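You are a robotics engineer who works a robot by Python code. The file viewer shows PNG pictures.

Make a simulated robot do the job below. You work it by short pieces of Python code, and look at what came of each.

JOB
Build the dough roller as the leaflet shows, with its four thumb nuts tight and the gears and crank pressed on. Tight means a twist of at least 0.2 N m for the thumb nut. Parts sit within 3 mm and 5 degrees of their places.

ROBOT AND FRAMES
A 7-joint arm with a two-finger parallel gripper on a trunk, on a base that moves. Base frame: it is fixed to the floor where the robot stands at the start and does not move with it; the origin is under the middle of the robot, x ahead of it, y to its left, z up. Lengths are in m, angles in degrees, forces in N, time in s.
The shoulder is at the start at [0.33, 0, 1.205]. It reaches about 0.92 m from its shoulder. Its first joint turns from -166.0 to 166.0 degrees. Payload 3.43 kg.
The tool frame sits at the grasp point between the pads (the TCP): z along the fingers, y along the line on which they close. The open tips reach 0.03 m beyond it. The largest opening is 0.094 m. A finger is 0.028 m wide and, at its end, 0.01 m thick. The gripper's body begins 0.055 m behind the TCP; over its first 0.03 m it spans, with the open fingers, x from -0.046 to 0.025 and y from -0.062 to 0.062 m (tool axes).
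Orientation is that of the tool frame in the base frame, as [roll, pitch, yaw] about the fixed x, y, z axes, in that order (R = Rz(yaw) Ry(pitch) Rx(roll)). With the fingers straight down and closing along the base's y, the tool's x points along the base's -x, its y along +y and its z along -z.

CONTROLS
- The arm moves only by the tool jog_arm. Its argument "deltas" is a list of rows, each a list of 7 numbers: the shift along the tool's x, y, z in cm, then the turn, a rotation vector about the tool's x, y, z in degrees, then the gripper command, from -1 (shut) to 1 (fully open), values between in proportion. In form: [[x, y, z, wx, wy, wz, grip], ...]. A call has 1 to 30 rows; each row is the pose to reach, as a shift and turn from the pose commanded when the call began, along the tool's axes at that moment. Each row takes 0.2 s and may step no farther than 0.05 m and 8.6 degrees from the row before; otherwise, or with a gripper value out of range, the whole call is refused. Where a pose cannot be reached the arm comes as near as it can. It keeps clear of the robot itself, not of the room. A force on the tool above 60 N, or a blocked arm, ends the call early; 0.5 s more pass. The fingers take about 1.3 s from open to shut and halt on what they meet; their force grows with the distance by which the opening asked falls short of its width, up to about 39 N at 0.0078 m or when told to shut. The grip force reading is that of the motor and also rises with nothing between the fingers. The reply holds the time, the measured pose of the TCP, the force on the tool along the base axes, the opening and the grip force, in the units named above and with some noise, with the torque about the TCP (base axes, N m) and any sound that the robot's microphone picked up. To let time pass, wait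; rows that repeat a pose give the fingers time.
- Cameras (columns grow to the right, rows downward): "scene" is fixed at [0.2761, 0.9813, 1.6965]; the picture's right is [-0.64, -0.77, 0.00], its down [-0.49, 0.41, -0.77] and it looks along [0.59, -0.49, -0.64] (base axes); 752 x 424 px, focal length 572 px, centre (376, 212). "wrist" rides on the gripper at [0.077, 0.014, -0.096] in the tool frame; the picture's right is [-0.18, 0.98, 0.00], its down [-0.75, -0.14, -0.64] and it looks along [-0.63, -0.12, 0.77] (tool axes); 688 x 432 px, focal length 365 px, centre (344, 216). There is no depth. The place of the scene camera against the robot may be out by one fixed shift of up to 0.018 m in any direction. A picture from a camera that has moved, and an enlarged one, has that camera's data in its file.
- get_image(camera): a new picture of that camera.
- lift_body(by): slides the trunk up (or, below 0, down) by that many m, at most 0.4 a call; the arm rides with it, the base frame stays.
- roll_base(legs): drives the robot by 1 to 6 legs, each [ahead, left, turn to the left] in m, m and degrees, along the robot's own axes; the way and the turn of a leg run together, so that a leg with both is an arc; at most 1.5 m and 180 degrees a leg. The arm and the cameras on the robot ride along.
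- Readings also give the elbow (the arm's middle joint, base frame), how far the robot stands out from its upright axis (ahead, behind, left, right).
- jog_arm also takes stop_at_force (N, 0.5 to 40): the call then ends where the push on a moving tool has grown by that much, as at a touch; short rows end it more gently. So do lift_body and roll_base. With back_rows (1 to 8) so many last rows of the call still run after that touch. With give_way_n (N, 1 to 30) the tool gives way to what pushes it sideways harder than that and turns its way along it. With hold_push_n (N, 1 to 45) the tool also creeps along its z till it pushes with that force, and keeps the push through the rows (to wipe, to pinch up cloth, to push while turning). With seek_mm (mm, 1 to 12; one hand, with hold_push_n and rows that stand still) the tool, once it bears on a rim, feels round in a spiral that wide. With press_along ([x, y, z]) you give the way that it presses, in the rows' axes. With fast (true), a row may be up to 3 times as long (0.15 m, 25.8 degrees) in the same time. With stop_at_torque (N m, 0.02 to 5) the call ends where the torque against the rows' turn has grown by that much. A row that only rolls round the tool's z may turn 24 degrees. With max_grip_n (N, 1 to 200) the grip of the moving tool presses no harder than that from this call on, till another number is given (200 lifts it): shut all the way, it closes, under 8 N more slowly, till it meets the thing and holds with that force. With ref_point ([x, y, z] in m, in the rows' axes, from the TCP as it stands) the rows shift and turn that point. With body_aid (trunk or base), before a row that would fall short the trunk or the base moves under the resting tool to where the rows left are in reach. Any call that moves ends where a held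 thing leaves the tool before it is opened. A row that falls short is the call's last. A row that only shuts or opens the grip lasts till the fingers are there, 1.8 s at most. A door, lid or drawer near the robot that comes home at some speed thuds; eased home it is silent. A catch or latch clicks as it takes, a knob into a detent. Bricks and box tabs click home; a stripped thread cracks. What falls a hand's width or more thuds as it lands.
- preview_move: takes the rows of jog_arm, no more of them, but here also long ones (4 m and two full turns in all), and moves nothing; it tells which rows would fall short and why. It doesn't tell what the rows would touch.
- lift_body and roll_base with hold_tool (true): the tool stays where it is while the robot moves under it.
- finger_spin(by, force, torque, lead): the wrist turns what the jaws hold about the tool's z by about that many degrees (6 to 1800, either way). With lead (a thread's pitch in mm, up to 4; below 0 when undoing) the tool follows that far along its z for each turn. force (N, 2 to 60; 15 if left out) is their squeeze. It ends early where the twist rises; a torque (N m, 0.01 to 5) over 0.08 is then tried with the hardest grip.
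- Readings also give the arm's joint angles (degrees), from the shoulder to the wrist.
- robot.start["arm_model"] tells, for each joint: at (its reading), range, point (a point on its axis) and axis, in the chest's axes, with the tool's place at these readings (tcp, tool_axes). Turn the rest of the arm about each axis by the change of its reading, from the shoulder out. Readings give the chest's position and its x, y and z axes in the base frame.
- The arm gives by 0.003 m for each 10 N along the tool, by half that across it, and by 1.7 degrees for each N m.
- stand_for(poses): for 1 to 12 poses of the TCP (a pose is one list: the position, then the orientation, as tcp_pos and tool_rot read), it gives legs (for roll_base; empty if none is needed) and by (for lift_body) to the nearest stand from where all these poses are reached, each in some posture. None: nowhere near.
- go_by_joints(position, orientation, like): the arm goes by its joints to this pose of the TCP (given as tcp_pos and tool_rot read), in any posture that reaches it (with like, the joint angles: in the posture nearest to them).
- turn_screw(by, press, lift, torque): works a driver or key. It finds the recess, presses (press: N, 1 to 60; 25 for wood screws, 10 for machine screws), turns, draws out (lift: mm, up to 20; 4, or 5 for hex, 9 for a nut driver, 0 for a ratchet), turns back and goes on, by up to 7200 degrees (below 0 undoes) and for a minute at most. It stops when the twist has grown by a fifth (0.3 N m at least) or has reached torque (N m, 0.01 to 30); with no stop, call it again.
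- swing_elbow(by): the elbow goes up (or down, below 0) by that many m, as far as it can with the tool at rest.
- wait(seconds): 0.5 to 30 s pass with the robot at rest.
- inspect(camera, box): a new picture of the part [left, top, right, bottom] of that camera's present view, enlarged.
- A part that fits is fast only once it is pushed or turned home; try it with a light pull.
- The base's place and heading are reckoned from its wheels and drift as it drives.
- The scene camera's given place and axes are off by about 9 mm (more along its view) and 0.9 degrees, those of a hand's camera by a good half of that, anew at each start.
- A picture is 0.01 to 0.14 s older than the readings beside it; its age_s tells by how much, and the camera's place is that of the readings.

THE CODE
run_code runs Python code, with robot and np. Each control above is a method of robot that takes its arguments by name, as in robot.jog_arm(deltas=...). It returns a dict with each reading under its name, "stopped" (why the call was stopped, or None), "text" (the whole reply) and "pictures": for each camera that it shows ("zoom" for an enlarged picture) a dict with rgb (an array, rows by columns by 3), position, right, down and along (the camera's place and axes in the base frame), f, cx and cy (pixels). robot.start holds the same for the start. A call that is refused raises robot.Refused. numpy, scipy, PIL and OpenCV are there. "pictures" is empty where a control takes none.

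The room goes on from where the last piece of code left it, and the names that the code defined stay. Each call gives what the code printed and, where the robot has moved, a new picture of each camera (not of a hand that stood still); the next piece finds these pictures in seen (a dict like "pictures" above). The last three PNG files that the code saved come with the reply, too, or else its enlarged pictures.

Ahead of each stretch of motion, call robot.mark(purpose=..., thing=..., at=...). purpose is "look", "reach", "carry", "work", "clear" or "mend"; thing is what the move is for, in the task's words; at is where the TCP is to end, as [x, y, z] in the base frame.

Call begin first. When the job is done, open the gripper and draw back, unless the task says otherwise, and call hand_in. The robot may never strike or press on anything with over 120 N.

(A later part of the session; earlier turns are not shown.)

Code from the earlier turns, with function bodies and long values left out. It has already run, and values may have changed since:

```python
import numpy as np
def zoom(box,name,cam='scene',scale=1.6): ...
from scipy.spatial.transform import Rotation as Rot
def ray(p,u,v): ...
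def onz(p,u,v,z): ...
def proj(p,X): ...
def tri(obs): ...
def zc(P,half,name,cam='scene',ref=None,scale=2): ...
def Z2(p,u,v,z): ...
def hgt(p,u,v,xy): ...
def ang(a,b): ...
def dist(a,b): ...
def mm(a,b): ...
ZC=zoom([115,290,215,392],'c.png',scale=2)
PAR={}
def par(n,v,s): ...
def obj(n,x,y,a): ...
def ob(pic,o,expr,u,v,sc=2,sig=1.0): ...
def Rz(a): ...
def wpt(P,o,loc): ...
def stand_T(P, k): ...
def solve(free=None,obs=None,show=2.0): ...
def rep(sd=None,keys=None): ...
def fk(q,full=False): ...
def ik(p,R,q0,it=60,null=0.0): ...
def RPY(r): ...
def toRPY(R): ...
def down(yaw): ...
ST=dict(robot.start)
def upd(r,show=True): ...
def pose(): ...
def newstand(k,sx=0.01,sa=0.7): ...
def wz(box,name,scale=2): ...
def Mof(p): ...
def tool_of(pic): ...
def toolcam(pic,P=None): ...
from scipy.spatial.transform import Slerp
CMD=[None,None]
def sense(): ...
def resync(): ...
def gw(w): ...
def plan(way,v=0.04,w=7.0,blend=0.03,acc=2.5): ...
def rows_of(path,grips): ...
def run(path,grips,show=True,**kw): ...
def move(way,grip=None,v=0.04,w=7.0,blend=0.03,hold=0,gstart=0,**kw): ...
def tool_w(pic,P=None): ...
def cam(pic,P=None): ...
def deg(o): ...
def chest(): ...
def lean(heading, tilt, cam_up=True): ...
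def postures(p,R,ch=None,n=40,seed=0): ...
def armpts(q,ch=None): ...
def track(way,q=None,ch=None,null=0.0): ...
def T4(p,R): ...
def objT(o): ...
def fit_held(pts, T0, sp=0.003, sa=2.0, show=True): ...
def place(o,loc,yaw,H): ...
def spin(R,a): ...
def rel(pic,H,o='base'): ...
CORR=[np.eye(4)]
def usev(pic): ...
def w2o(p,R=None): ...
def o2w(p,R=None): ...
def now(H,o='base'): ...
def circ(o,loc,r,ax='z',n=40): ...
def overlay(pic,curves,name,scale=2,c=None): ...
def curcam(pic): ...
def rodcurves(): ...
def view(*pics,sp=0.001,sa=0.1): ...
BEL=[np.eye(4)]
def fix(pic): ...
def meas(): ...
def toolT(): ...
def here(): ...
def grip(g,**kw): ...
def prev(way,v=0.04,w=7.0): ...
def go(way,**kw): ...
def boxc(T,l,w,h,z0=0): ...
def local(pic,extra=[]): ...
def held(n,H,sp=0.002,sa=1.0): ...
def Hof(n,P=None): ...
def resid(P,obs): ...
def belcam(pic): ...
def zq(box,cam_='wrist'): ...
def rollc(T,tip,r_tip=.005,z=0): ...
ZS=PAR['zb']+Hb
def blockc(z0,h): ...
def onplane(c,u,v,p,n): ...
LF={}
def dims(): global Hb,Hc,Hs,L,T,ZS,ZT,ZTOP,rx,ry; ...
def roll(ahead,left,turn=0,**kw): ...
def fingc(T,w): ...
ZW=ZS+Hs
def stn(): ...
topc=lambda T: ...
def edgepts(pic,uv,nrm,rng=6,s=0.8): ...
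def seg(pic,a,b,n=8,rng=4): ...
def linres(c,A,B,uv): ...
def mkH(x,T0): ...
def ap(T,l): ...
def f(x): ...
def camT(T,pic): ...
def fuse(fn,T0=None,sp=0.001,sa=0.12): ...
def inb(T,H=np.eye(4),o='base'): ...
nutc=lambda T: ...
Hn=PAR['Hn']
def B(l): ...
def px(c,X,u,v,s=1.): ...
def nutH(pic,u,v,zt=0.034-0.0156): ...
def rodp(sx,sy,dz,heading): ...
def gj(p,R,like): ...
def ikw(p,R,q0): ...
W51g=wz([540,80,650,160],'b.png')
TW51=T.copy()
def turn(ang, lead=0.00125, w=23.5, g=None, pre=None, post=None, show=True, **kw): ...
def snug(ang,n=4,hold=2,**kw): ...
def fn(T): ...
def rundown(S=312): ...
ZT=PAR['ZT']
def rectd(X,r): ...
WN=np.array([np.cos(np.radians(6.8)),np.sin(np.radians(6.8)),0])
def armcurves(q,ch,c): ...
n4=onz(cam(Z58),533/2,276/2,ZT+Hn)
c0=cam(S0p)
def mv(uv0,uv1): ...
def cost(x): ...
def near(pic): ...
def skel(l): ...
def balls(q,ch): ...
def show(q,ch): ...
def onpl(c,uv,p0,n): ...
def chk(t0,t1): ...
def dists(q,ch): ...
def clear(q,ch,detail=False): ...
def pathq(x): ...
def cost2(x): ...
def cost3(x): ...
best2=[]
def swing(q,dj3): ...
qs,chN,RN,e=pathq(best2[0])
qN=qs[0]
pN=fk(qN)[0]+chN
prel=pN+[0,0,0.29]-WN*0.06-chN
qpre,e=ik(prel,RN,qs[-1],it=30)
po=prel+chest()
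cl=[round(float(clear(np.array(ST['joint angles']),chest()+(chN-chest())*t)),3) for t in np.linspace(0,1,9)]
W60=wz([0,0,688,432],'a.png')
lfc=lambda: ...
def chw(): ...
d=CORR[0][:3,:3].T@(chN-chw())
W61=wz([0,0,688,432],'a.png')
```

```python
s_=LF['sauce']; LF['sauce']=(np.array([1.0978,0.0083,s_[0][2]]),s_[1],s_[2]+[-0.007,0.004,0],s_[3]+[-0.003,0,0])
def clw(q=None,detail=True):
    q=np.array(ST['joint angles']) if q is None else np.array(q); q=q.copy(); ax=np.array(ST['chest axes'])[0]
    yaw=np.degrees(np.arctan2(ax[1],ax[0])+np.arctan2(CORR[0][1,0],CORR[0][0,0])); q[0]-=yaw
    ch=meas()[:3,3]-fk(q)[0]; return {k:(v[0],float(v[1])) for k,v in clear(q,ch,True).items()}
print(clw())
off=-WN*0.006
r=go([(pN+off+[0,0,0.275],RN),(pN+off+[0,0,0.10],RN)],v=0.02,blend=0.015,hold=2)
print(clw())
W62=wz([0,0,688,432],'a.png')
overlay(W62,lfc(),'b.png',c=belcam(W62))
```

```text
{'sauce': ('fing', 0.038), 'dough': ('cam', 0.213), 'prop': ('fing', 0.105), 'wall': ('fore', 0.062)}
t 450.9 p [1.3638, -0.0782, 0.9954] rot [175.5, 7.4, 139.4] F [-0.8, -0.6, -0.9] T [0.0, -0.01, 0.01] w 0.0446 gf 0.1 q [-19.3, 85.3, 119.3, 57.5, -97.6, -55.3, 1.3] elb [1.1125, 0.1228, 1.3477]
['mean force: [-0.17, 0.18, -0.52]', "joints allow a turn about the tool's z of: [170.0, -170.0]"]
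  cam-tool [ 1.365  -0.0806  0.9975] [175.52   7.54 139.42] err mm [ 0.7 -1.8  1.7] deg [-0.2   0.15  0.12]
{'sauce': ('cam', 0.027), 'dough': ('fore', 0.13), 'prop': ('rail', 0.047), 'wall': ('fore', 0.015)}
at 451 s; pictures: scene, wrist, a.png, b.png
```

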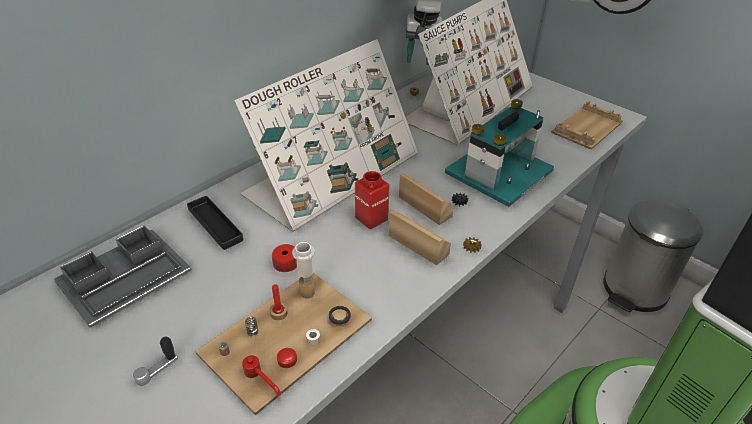

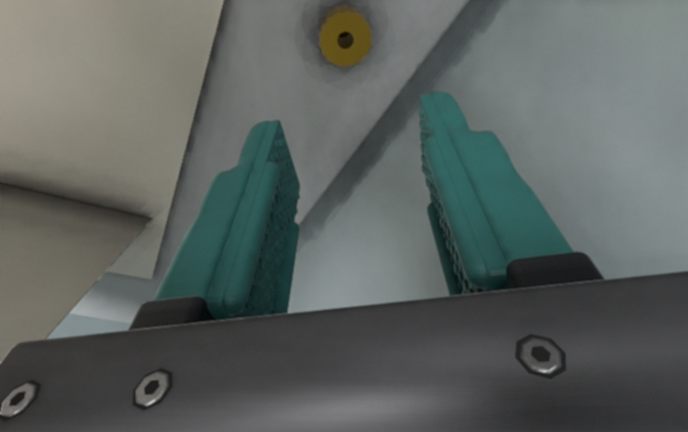

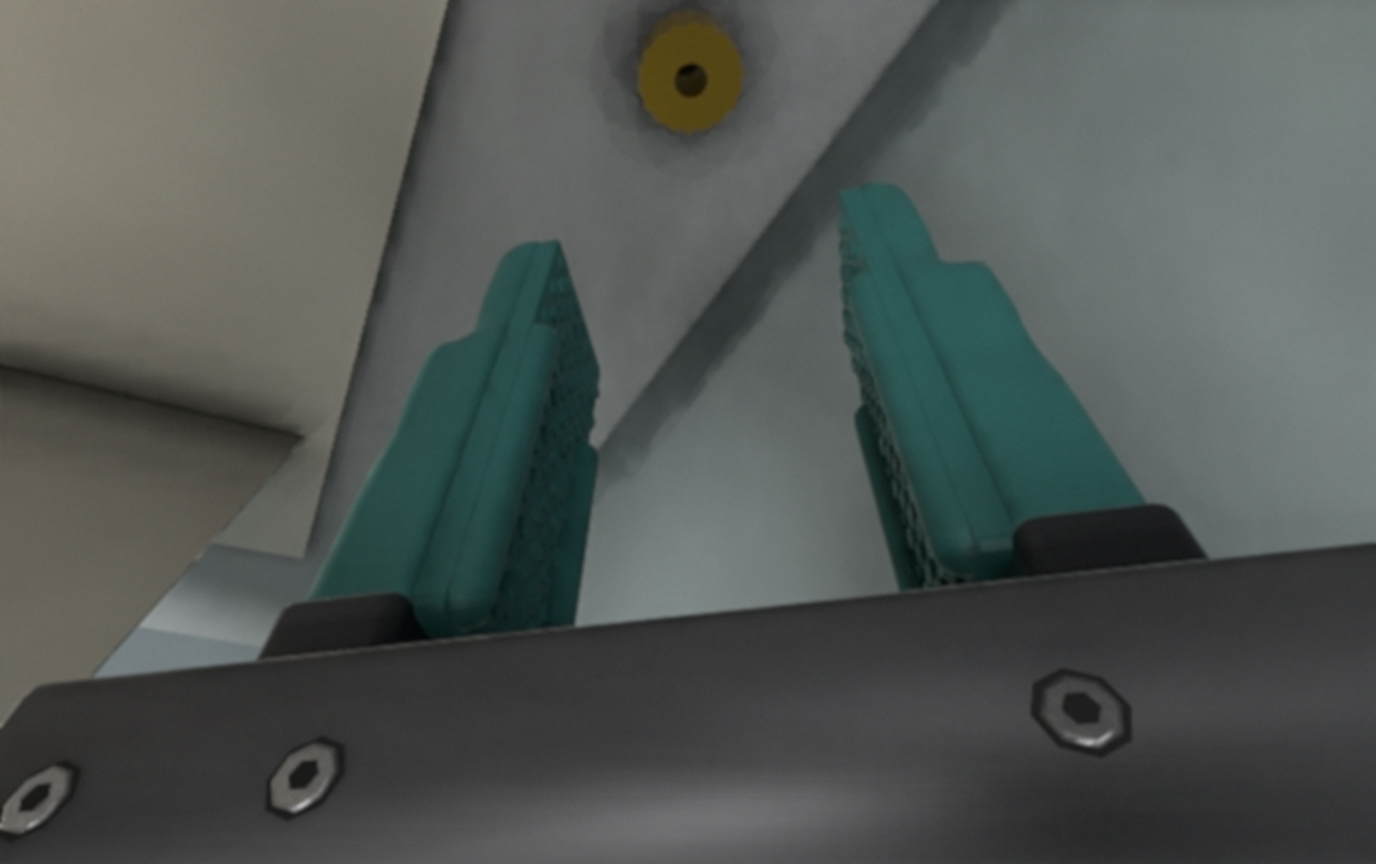

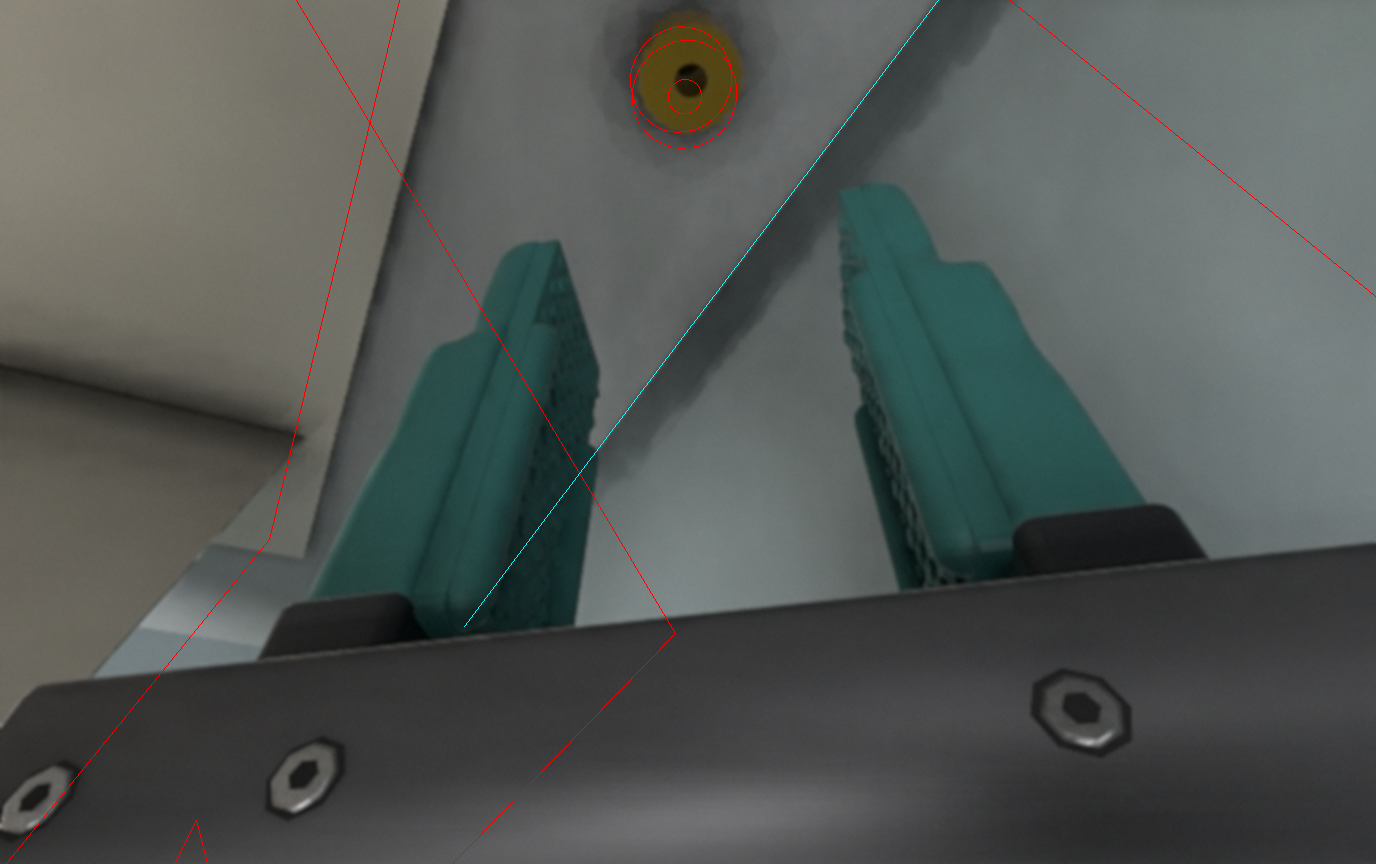

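```python
T=fuse(lambda T:[px(camT(T,W62),n4+[0,0,Hn],690.5,80.5,.5)],sp=np.array([.005,.005,.0007])); 
CORR[0]=T@np.linalg.inv(meas())@CORR[0]; BEL[0]=T
pG=n4+[0,0,0.0115]-RN[:,2]*0.025; print(pG,pN)
def pred(p,R):
    CMD[0],CMD[1]=w2o(*here()); q=np.array(ST['joint angles']); p0,R0=fk(q)[:2]; Th=BEL[0]
    dT=np.linalg.inv(Th)@T4(p,R); p1=p0+R0@dT[:3,3]; R1=R0@dT[:3,:3]
    for t in np.linspace(0,1,12): q,e=ik(p0+(p1-p0)*t,Slerp([0,1],Rot.from_matrix([R0,R1]))(t).as_matrix(),q,it=8)
    return q
q=pred(pG,RN); ax=np.array(ST['chest axes'])[0]; q2=q.copy(); q2[0]-=np.degrees(np.arctan2(ax[1],ax[0])+np.arctan2(CORR[0][1,0],CORR[0][0,0])); show(q2,pG-fk(q2)[0])
if clear(q2,pG-fk(q2)[0])>0.008:
    r=go([(pG+[0,0,0.03],RN)],v=0.014,hold=2); print(clw())
    W63=wz([0,0,688,432],'a.png')
    overlay(W63,nutc(T4(n4,np.eye(3))),'b.png',c=belcam(W63)); Z63=zoom([370,0,490,120],'c.png','scene',2)
```

```text
fuse [ 1.6 -3.1  0. ] [-0. -0. -0.] [-0.  0.]
[ 1.3693 -0.0843  0.8978] [ 1.3695 -0.0844  0.8958]
[-14.  74. 120.  41. -98. -50.  10.] ch [0.76 0.03 1.4 ] z [ 0.15 -0.02 -0.99] x [-0.74  0.66 -0.13] {'sauce': ('fore', 0.02), 'dough': ('fore', 0.077), 'prop': ('rail', 0.025), 'wall': ('fore', 0.018)}
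t 452.8 p [1.3683, -0.074, 0.9261] rot [175.0, 7.7, 139.3] F [0.1, 1.0, 0.3] T [0.01, -0.01, -0.02] w 0.0446 gf 0.0 q [-16.8, 76.7, 118.5, 47.4, -94.9, -51.8, 6.2] elb [1.1062, 0.102, 1.2927]
['mean force: [-0.01, -0.22, -0.19]', "joints allow a turn about the tool's z of: [160.0, -180.0]"]
  cam-tool [ 1.3689 -0.076   0.9279] [174.99   7.94 139.28] err mm [ 0.5 -1.   0.1] deg [-0.07 -0.5   0.05]
{'sauce': ('wrist', 0.018), 'dough': ('fore', 0.087), 'prop': ('rail', 0.033), 'wall': ('fore', 0.016)}
at 453 s; pictures: scene, wrist, a.png, b.png, c.png
```

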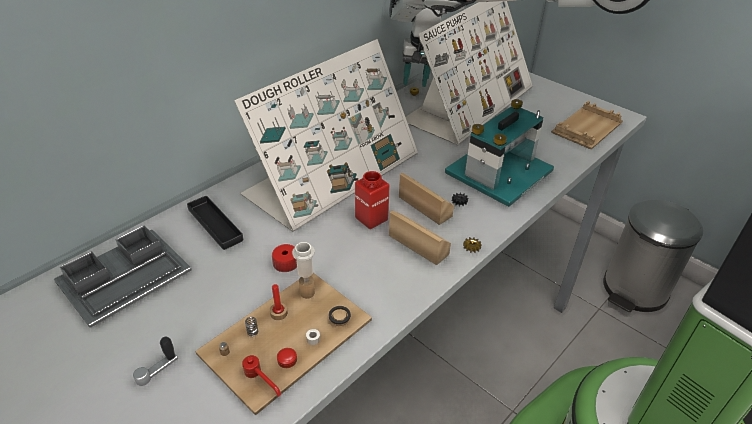

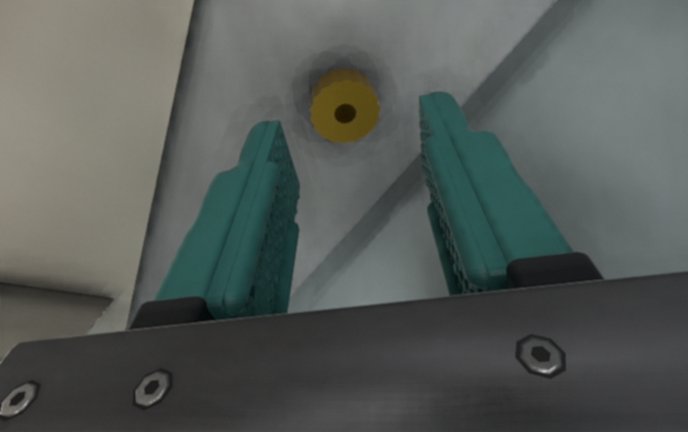

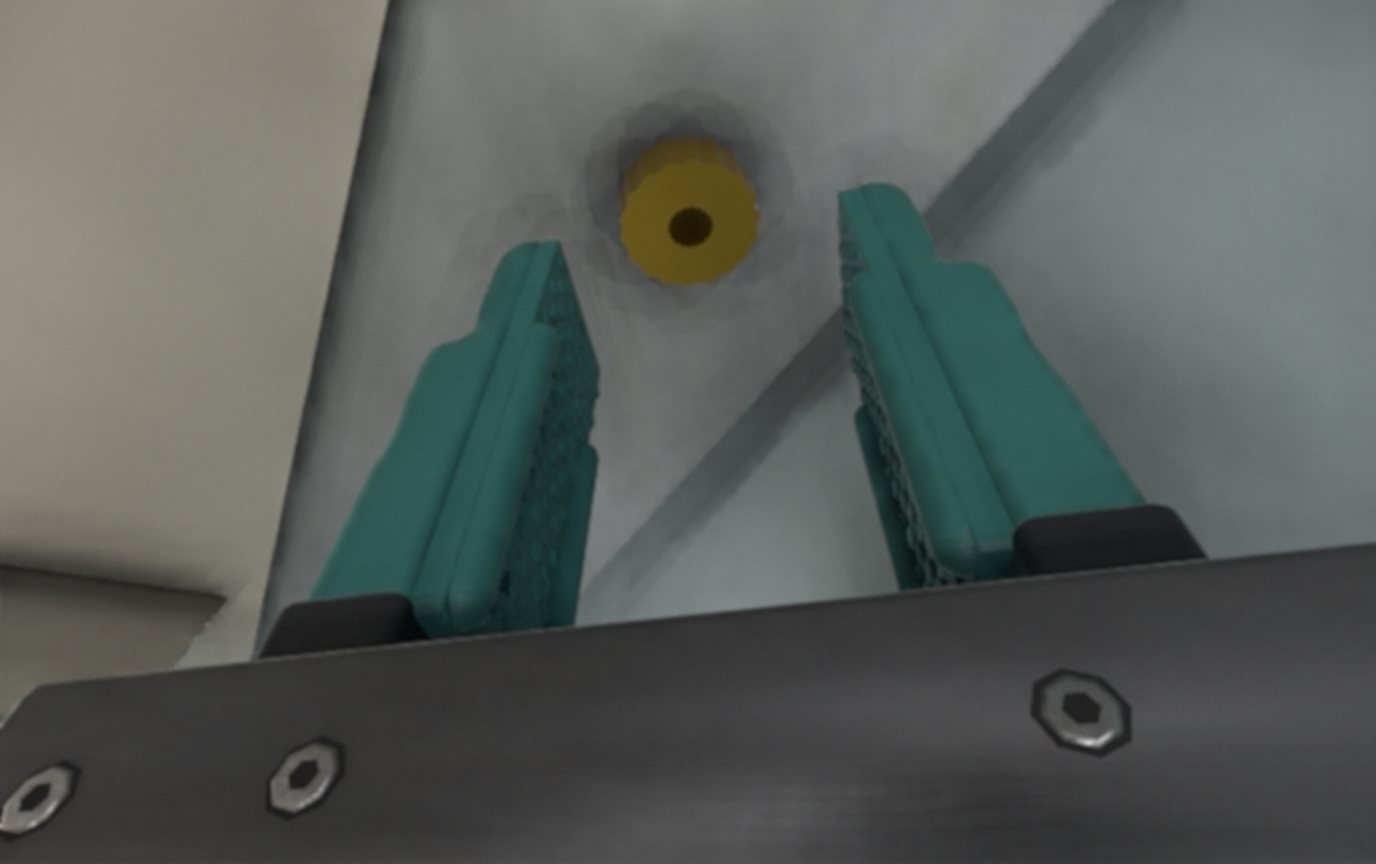

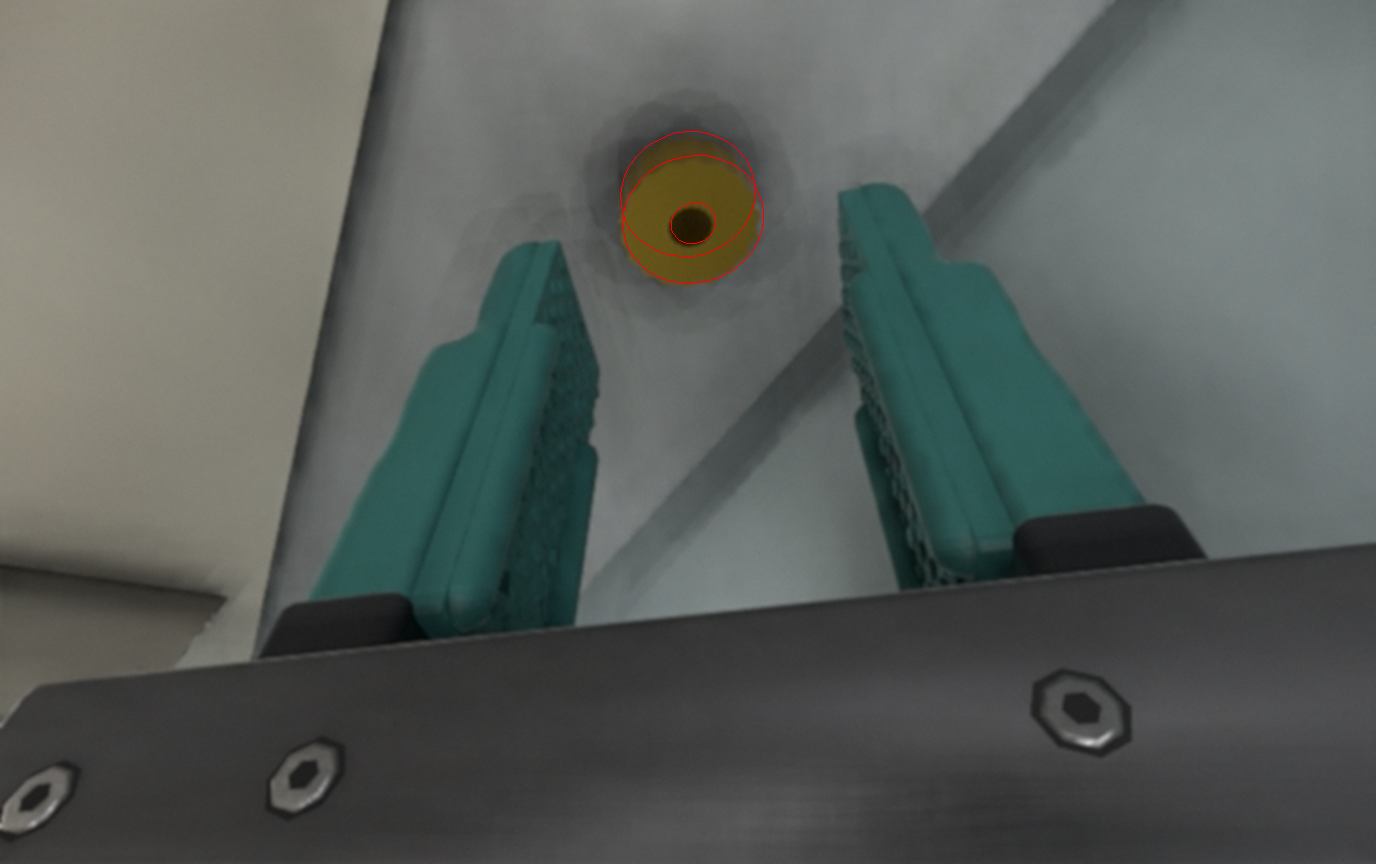

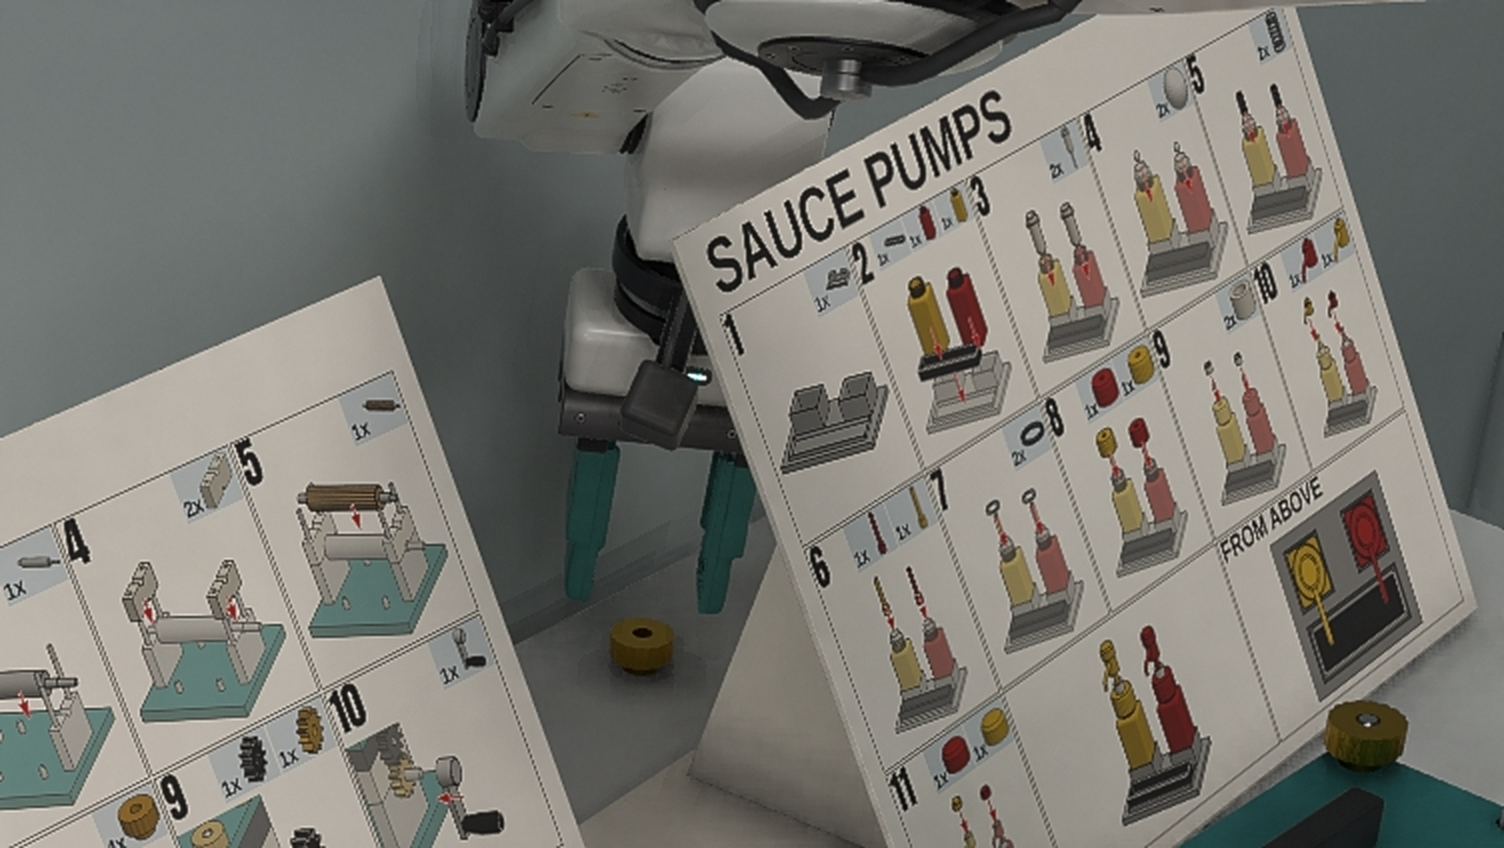

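```python
T=fuse(lambda T:[px(camT(T,W63),n4+[0,0,Hn],690,227,.5)]); BEL[0]=T
r=go([(pG,RN)],v=0.007,hold=1,grip=gw(0.040),stop_at_force=6); print(clw())
TG=toolT()
r=grip(-1,max_grip_n=20)
W64=wz([260,60,450,205],'a.png')
HN4=np.linalg.inv(TG)@T4(n4,np.eye(3))
overlay(W64,nutc(T4(n4,np.eye(3))),'b.png',c=belcam(W64)); Z64=zoom([370,0,490,120],'c.png','scene',2)
```

```text
fuse [ 0.   0.6 -0.2] [ 0.01 -0.    0.  ] [ 0.1 -0.1]
t 454.8 p [1.3676, -0.0747, 0.8968] rot [175.1, 7.1, 139.2] F [0.1, 0.5, 0.3] T [-0.02, -0.01, -0.02] w 0.0402 gf 0.1 q [-14.3, 73.2, 119.4, 41.3, -96.8, -50.2, 9.5] elb [1.1037, 0.0862, 1.2717]
["joints allow a turn about the tool's z of: [160.0, -180.0]"]
  cam-tool [ 1.367  -0.0758  0.8988] [175.16   7.3  139.26] err mm [-1.4 -0.9  1. ] deg [0.22 0.1  0.01]
{'sauce': ('fore', 0.019), 'dough': ('fore', 0.078), 'prop': ('rail', 0.024), 'wall': ('fore', 0.018)}
t 456.4 p [1.3675, -0.0749, 0.8971] rot [175.1, 7.2, 138.9] F [1.0, -1.1, 1.0] T [-0.03, -0.03, -0.03] w 0.0257 gf 19.1 q [-14.4, 73.2, 119.3, 41.4, -96.7, -50.2, 9.9] elb [1.1029, 0.0843, 1.273]
['mean force: [-0.15, -0.07, 0.41]', "joints allow a turn about the tool's z of: [160.0, -180.0]"]
  cam-tool [ 1.3684 -0.0764  0.897 ] [175.24   7.41 138.97] err mm [-0.  -1.5 -0.7] deg [ 0.09  0.07 -0.3 ]
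at 456 s; pictures: scene, wrist, a.png, b.png, c.png
```

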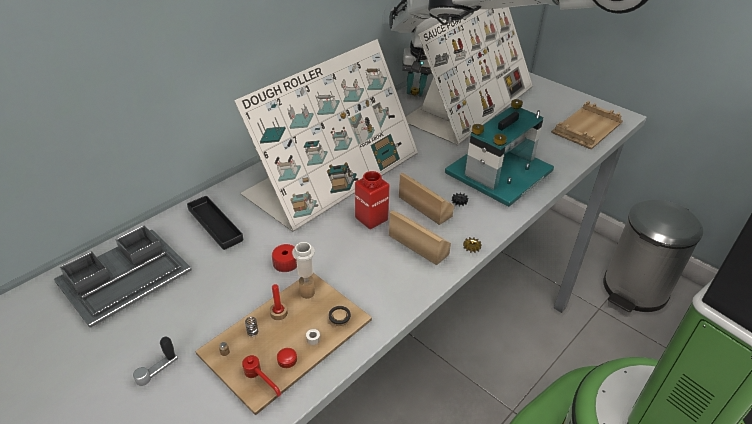

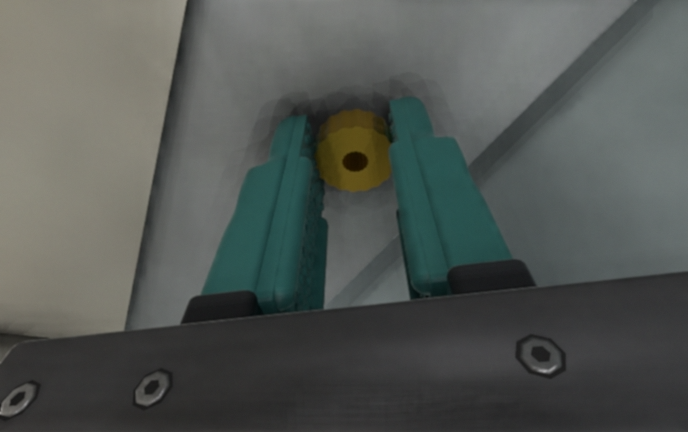

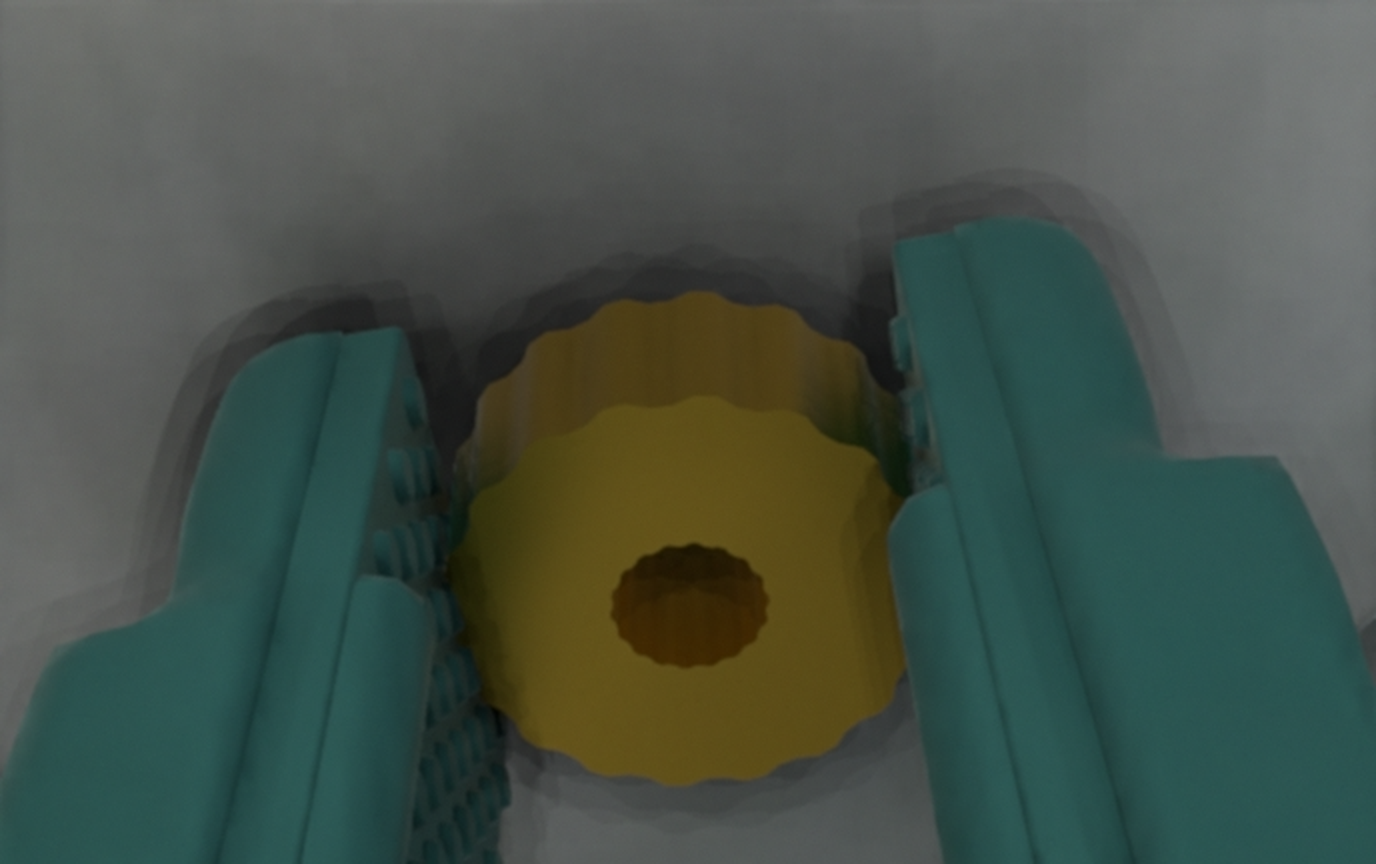

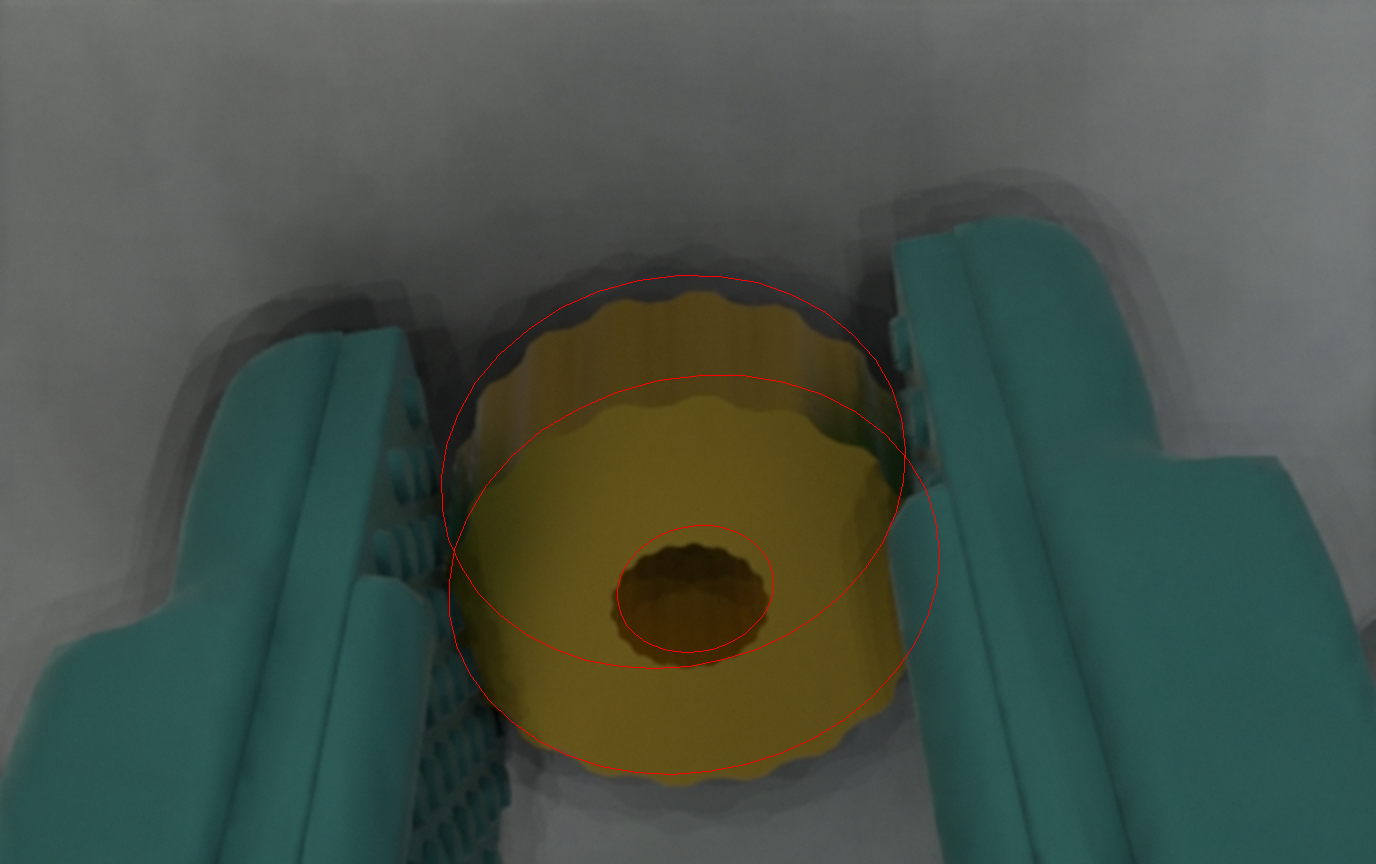

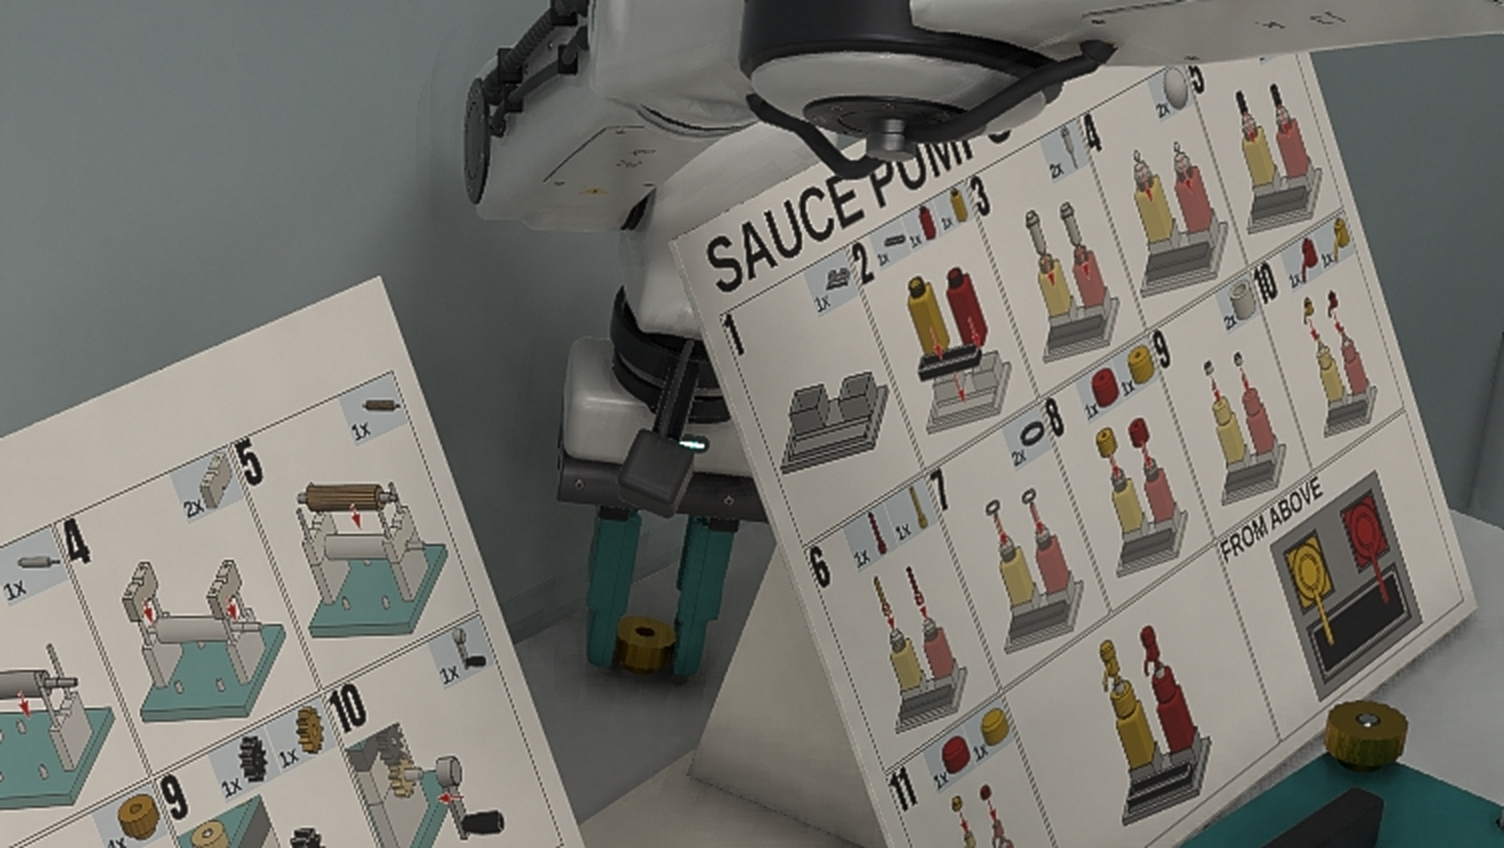

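```python
BY=deg('base'); TH=31
Rins=lean(BY-90,90-TH,cam_up=False)
c=camT(TW51,W51g)
tipsB=[(708,214),(848,217),(935,287),(947,401),(881,528),(754,636),(612,691),(484,687),(399,627),(378,522),(431,393),(554,279)]
pts=np.array([onz(c,u/2,v/2,ZT+.012) for u,v in tipsB]); m=pts.mean(0); an=np.degrees(np.arctan2(*(pts-m)[:,1::-1].T)); print(m,an.round(1),np.linalg.norm(pts-m,axis=1).round(4))
obj('gb',m[0],m[1],an[0])
cc=cam(ZC) if False else c0
hub=onz(c0,283/2,749/2,ZT+0.02); knob=onz(c0,333/2,682/2,ZT+0.055); print(hub,knob)
PO={'gk':(wpt(PAR,'gk',[0,0,0.008]),lean(177.5,TH)),'gb':(wpt(PAR,'gb',[0,0,0.008]),lean(200,TH)),
    'insU':(B([0,-0.098,ZW]),Rins),'insL':(B([0,-0.098,ZS]),Rins),'insFar':(B([0,-0.16,ZS]),Rins)}
PO={k:(p-R[:,2]*0.025,R) for k,(p,R) in PO.items()}
for ch in ((0.60,-0.08,1.33),(0.60,-0.28,1.33)):
    print('=====',ch)
    for k in('gk','insFar'):
        print(k); postures(*PO[k],ch,n=50)
```

```text
[0.8057 0.2653 0.8736] [-116.2 -145.9 -175.8  154.3  124.3   93.2   63.7   34.     4.3  -25.6  -56.   -86.2] [0.0191 0.0191 0.019  0.0192 0.0192 0.0192 0.0192 0.019  0.019  0.019  0.0193 0.0192]
[0.9236 0.9364 0.8816] [0.9321 0.881  0.9166]
===== (0.6, -0.08, 1.33)
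gk
    [  14.   63. -110.  113. -152.   95.  109.] margin 12.0 elb [ 0.92 -0.12  1.15] wr [0.81 0.18 1.07]
    [-101.   -5.   57.  123.  162.   97.   41.] margin 2.0 elb [ 0.63 -0.09  0.96] wr [0.81 0.18 1.07]
    [  28.  -10.  -81.  112.  -34.  -89. -133.] margin 26.0 elb [ 0.56 -0.02  0.96] wr [0.81 0.18 1.07]
    [-78. 100. 144. 116. -15. -22.  90.] margin 3.0 elb [0.7  0.28 1.37] wr [0.81 0.18 1.07]
    [ -47.   -3.  -14.  113.  -28.  -95. -124.] margin 20.0 elb [ 0.61 -0.06  0.96] wr [0.81 0.18 1.07]
    [ 157.    3.  144.  113.  -29.  -94. -125.] margin 3.0 elb [ 0.6  -0.06  0.96] wr [0.81 0.18 1.07]
    [-141.  -20.   64.  116.  -13. -102. -102.] margin 13.0 elb [ 0.71 -0.13  0.98] wr [0.81 0.18 1.07]
    [  62.    8. -108.  122.  164.   99.   45.] margin 0.0 elb [ 0.65 -0.1   0.96] wr [0.81 0.18 1.07]
    [ 48. -38. -61. 125. 146.  72.   2.] margin 18.0 elb [0.48 0.1  1.03] wr [0.81 0.18 1.07]
    [-96.  88. 130. 110. -50. -26. 144.] margin 17.0 elb [0.59 0.29 1.29] wr [0.81 0.18 1.07]
    [ -96.   -4.   33.  114.  -26.  -96. -121.] margin 19.0 elb [ 0.62 -0.07  0.96] wr [0.81 0.18 1.07]
    [-128.   45.  121.  126.  145.   66.   -6.] margin 19.0 elb [0.47 0.14 1.06] wr [0.81 0.18 1.07]
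    [-157.  -48.   78.  116. -164.  101.   92.] margin 0.0 elb [ 0.86 -0.15  1.08] wr [0.81 0.18 1.07]
    [-87.  95. 137. 112. -35. -22. 119.] margin 10.0 elb [0.65 0.29 1.34] wr [0.81 0.18 1.07]
    [  15.   63. -129.  123.   20.  -96.  -53.] margin 18.0 elb [ 0.92 -0.13  1.14] wr [0.81 0.18 1.07]
    [ -4.  -5. -34. 123. 158.  94.  34.] margin 6.0 elb [ 0.6  -0.06  0.96] wr [0.81 0.18 1.07]
    [  -3.   87. -144.  125.   32.  -79.  -25.] margin 3.0 elb [ 0.97 -0.04  1.28] wr [0.81 0.18 1.07]
insFar
    [  84.   56. -104.   82.  -63.   82.   76.] margin 33.0 elb [ 0.67 -0.38  1.11] wr [ 0.99 -0.34  1.06]
    [  74.   80. -134.   87.  -26.   59.   55.] margin 13.0 elb [ 0.73 -0.42  1.24] wr [ 0.99 -0.34  1.06]
    [  86.   33.  -75.  105.   97. -106.  -75.] margin 9.0 elb [ 0.65 -0.29  1.02] wr [ 0.99 -0.34  1.06]
    [ 83.  35. -76.  80. -88. 104.  81.] margin 11.0 elb [ 0.66 -0.3   1.03] wr [ 0.99 -0.34  1.06]
    [-92. -49.  89. 104. 108. -89. -79.] margin 17.0 elb [ 0.65 -0.36  1.09] wr [ 0.99 -0.34  1.06]
    [-97. -61.  70.  82. -57.  77.  73.] margin 5.0 elb [ 0.68 -0.39  1.14] wr [ 0.99 -0.34  1.06]
    [  6.  96. 143. 105.  75.  92. -17.] margin 4.0 elb [ 0.97 -0.14  1.34] wr [ 0.99 -0.34  1.06]
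===== (0.6, -0.28, 1.33)
gk
    [ -21.   65.  -96.   77. -143.   88.  108.] margin 21.0 elb [ 0.9  -0.12  1.17] wr [0.81 0.18 1.07]
    [ 158.  -66.   83.   77. -142.   88.  108.] margin 0.0 elb [ 0.9  -0.12  1.18] wr [0.81 0.18 1.07]
    [-41.  26. -45.  82. -13. -98. -96.] margin 17.0 elb [ 0.72 -0.14  1.01] wr [0.81 0.18 1.07]
    [-84.  99. 146.  92.  32.   5.  50.] margin 1.0 elb [0.66 0.09 1.36] wr [0.81 0.18 1.07]
    [  69.  -56.  -90.   73.  -79.  -56. -134.] margin 10.0 elb [0.53 0.02 1.12] wr [0.81 0.18 1.07]
    [ -63.   23.  -12.   80.  -26.  -94. -106.] margin 21.0 elb [ 0.67 -0.12  1.  ] wr [0.81 0.18 1.07]
    [ 146.  -29.  124.   83.   -8. -100.  -92.] margin 15.0 elb [ 0.75 -0.14  1.01] wr [0.81 0.18 1.07]
    [ -99.   31.   44.   76.  -47.  -82. -121.] margin 33.0 elb [ 0.59 -0.07  1.03] wr [0.81 0.18 1.07]
    [-75.  22.  22.  92. 147.  93.  49.] margin 17.0 elb [ 0.66 -0.12  1.  ] wr [0.81 0.18 1.07]
    [160. -65.  69.  93.  37. -91. -52.] margin 1.0 elb [ 0.9  -0.14  1.16] wr [0.81 0.18 1.07]
    [ 67. -49. -89.  96. 120.  65.  23.] margin 17.0 elb [ 0.53 -0.01  1.08] wr [0.81 0.18 1.07]
    [-112.   43.   84.   95.  123.   70.   26.] margin 41.0 elb [ 0.54 -0.03  1.06] wr [0.81 0.18 1.07]
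    [-100.   88.  132.   97.   99.   18.    1.] margin 15.0 elb [0.56 0.09 1.29] wr [0.81 0.18 1.07]
    [-103.   79.  125.   74. -118.  -29. -129.] margin 22.0 elb [0.55 0.08 1.24] wr [0.81 0.18 1.07]
    [-55.  22.  -5.  90. 155.  97.  56.] margin 9.0 elb [ 0.7  -0.13  1.  ] wr [0.81 0.18 1.07]
    [ -18.   56. -103.   91.   28.  -96.  -60.] margin 19.0 elb [ 0.88 -0.15  1.12] wr [0.81 0.18 1.07]
insFar
    [  69.   54. -111.   96.  -68.   56.   94.] margin 36.0 elb [ 0.74 -0.54  1.1 ] wr [ 0.99 -0.34  1.06]
    [  73.   51. -106.  119.   97.  -60.  -59.] margin 28.0 elb [ 0.72 -0.54  1.09] wr [ 0.99 -0.34  1.06]
    [  25.    4.  -21.  118.   69. -114.  -65.] margin 1.0 elb [ 0.66 -0.29  0.96] wr [ 0.99 -0.34  1.06]
    [  46.    8.  -37.   96. -114.  109.   94.] margin 6.0 elb [ 0.67 -0.32  0.97] wr [ 0.99 -0.34  1.06]
    [  58.   76. -133.  101.  -29.   33.   69.] margin 14.0 elb [ 0.81 -0.57  1.22] wr [ 0.99 -0.34  1.06]
    [-103.  -40.   80.  119.   91.  -72.  -58.] margin 26.0 elb [ 0.69 -0.5   1.04] wr [ 0.99 -0.34  1.06]
    [-113.  -60.   63.   97.  -60.   50.   90.] margin 6.0 elb [ 0.75 -0.56  1.13] wr [ 0.99 -0.34  1.06]
    [  50.   87. -144.  109.    6.   25.   40.] margin 3.0 elb [ 0.85 -0.55  1.28] wr [ 0.99 -0.34  1.06]
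    [  -2.    6.   16.   97. -120.  115.   90.] margin 0.0 elb [ 0.68 -0.29  0.97] wr [ 0.99 -0.34  1.06]
at 456 s; pictures: none, as the robot has not moved
```

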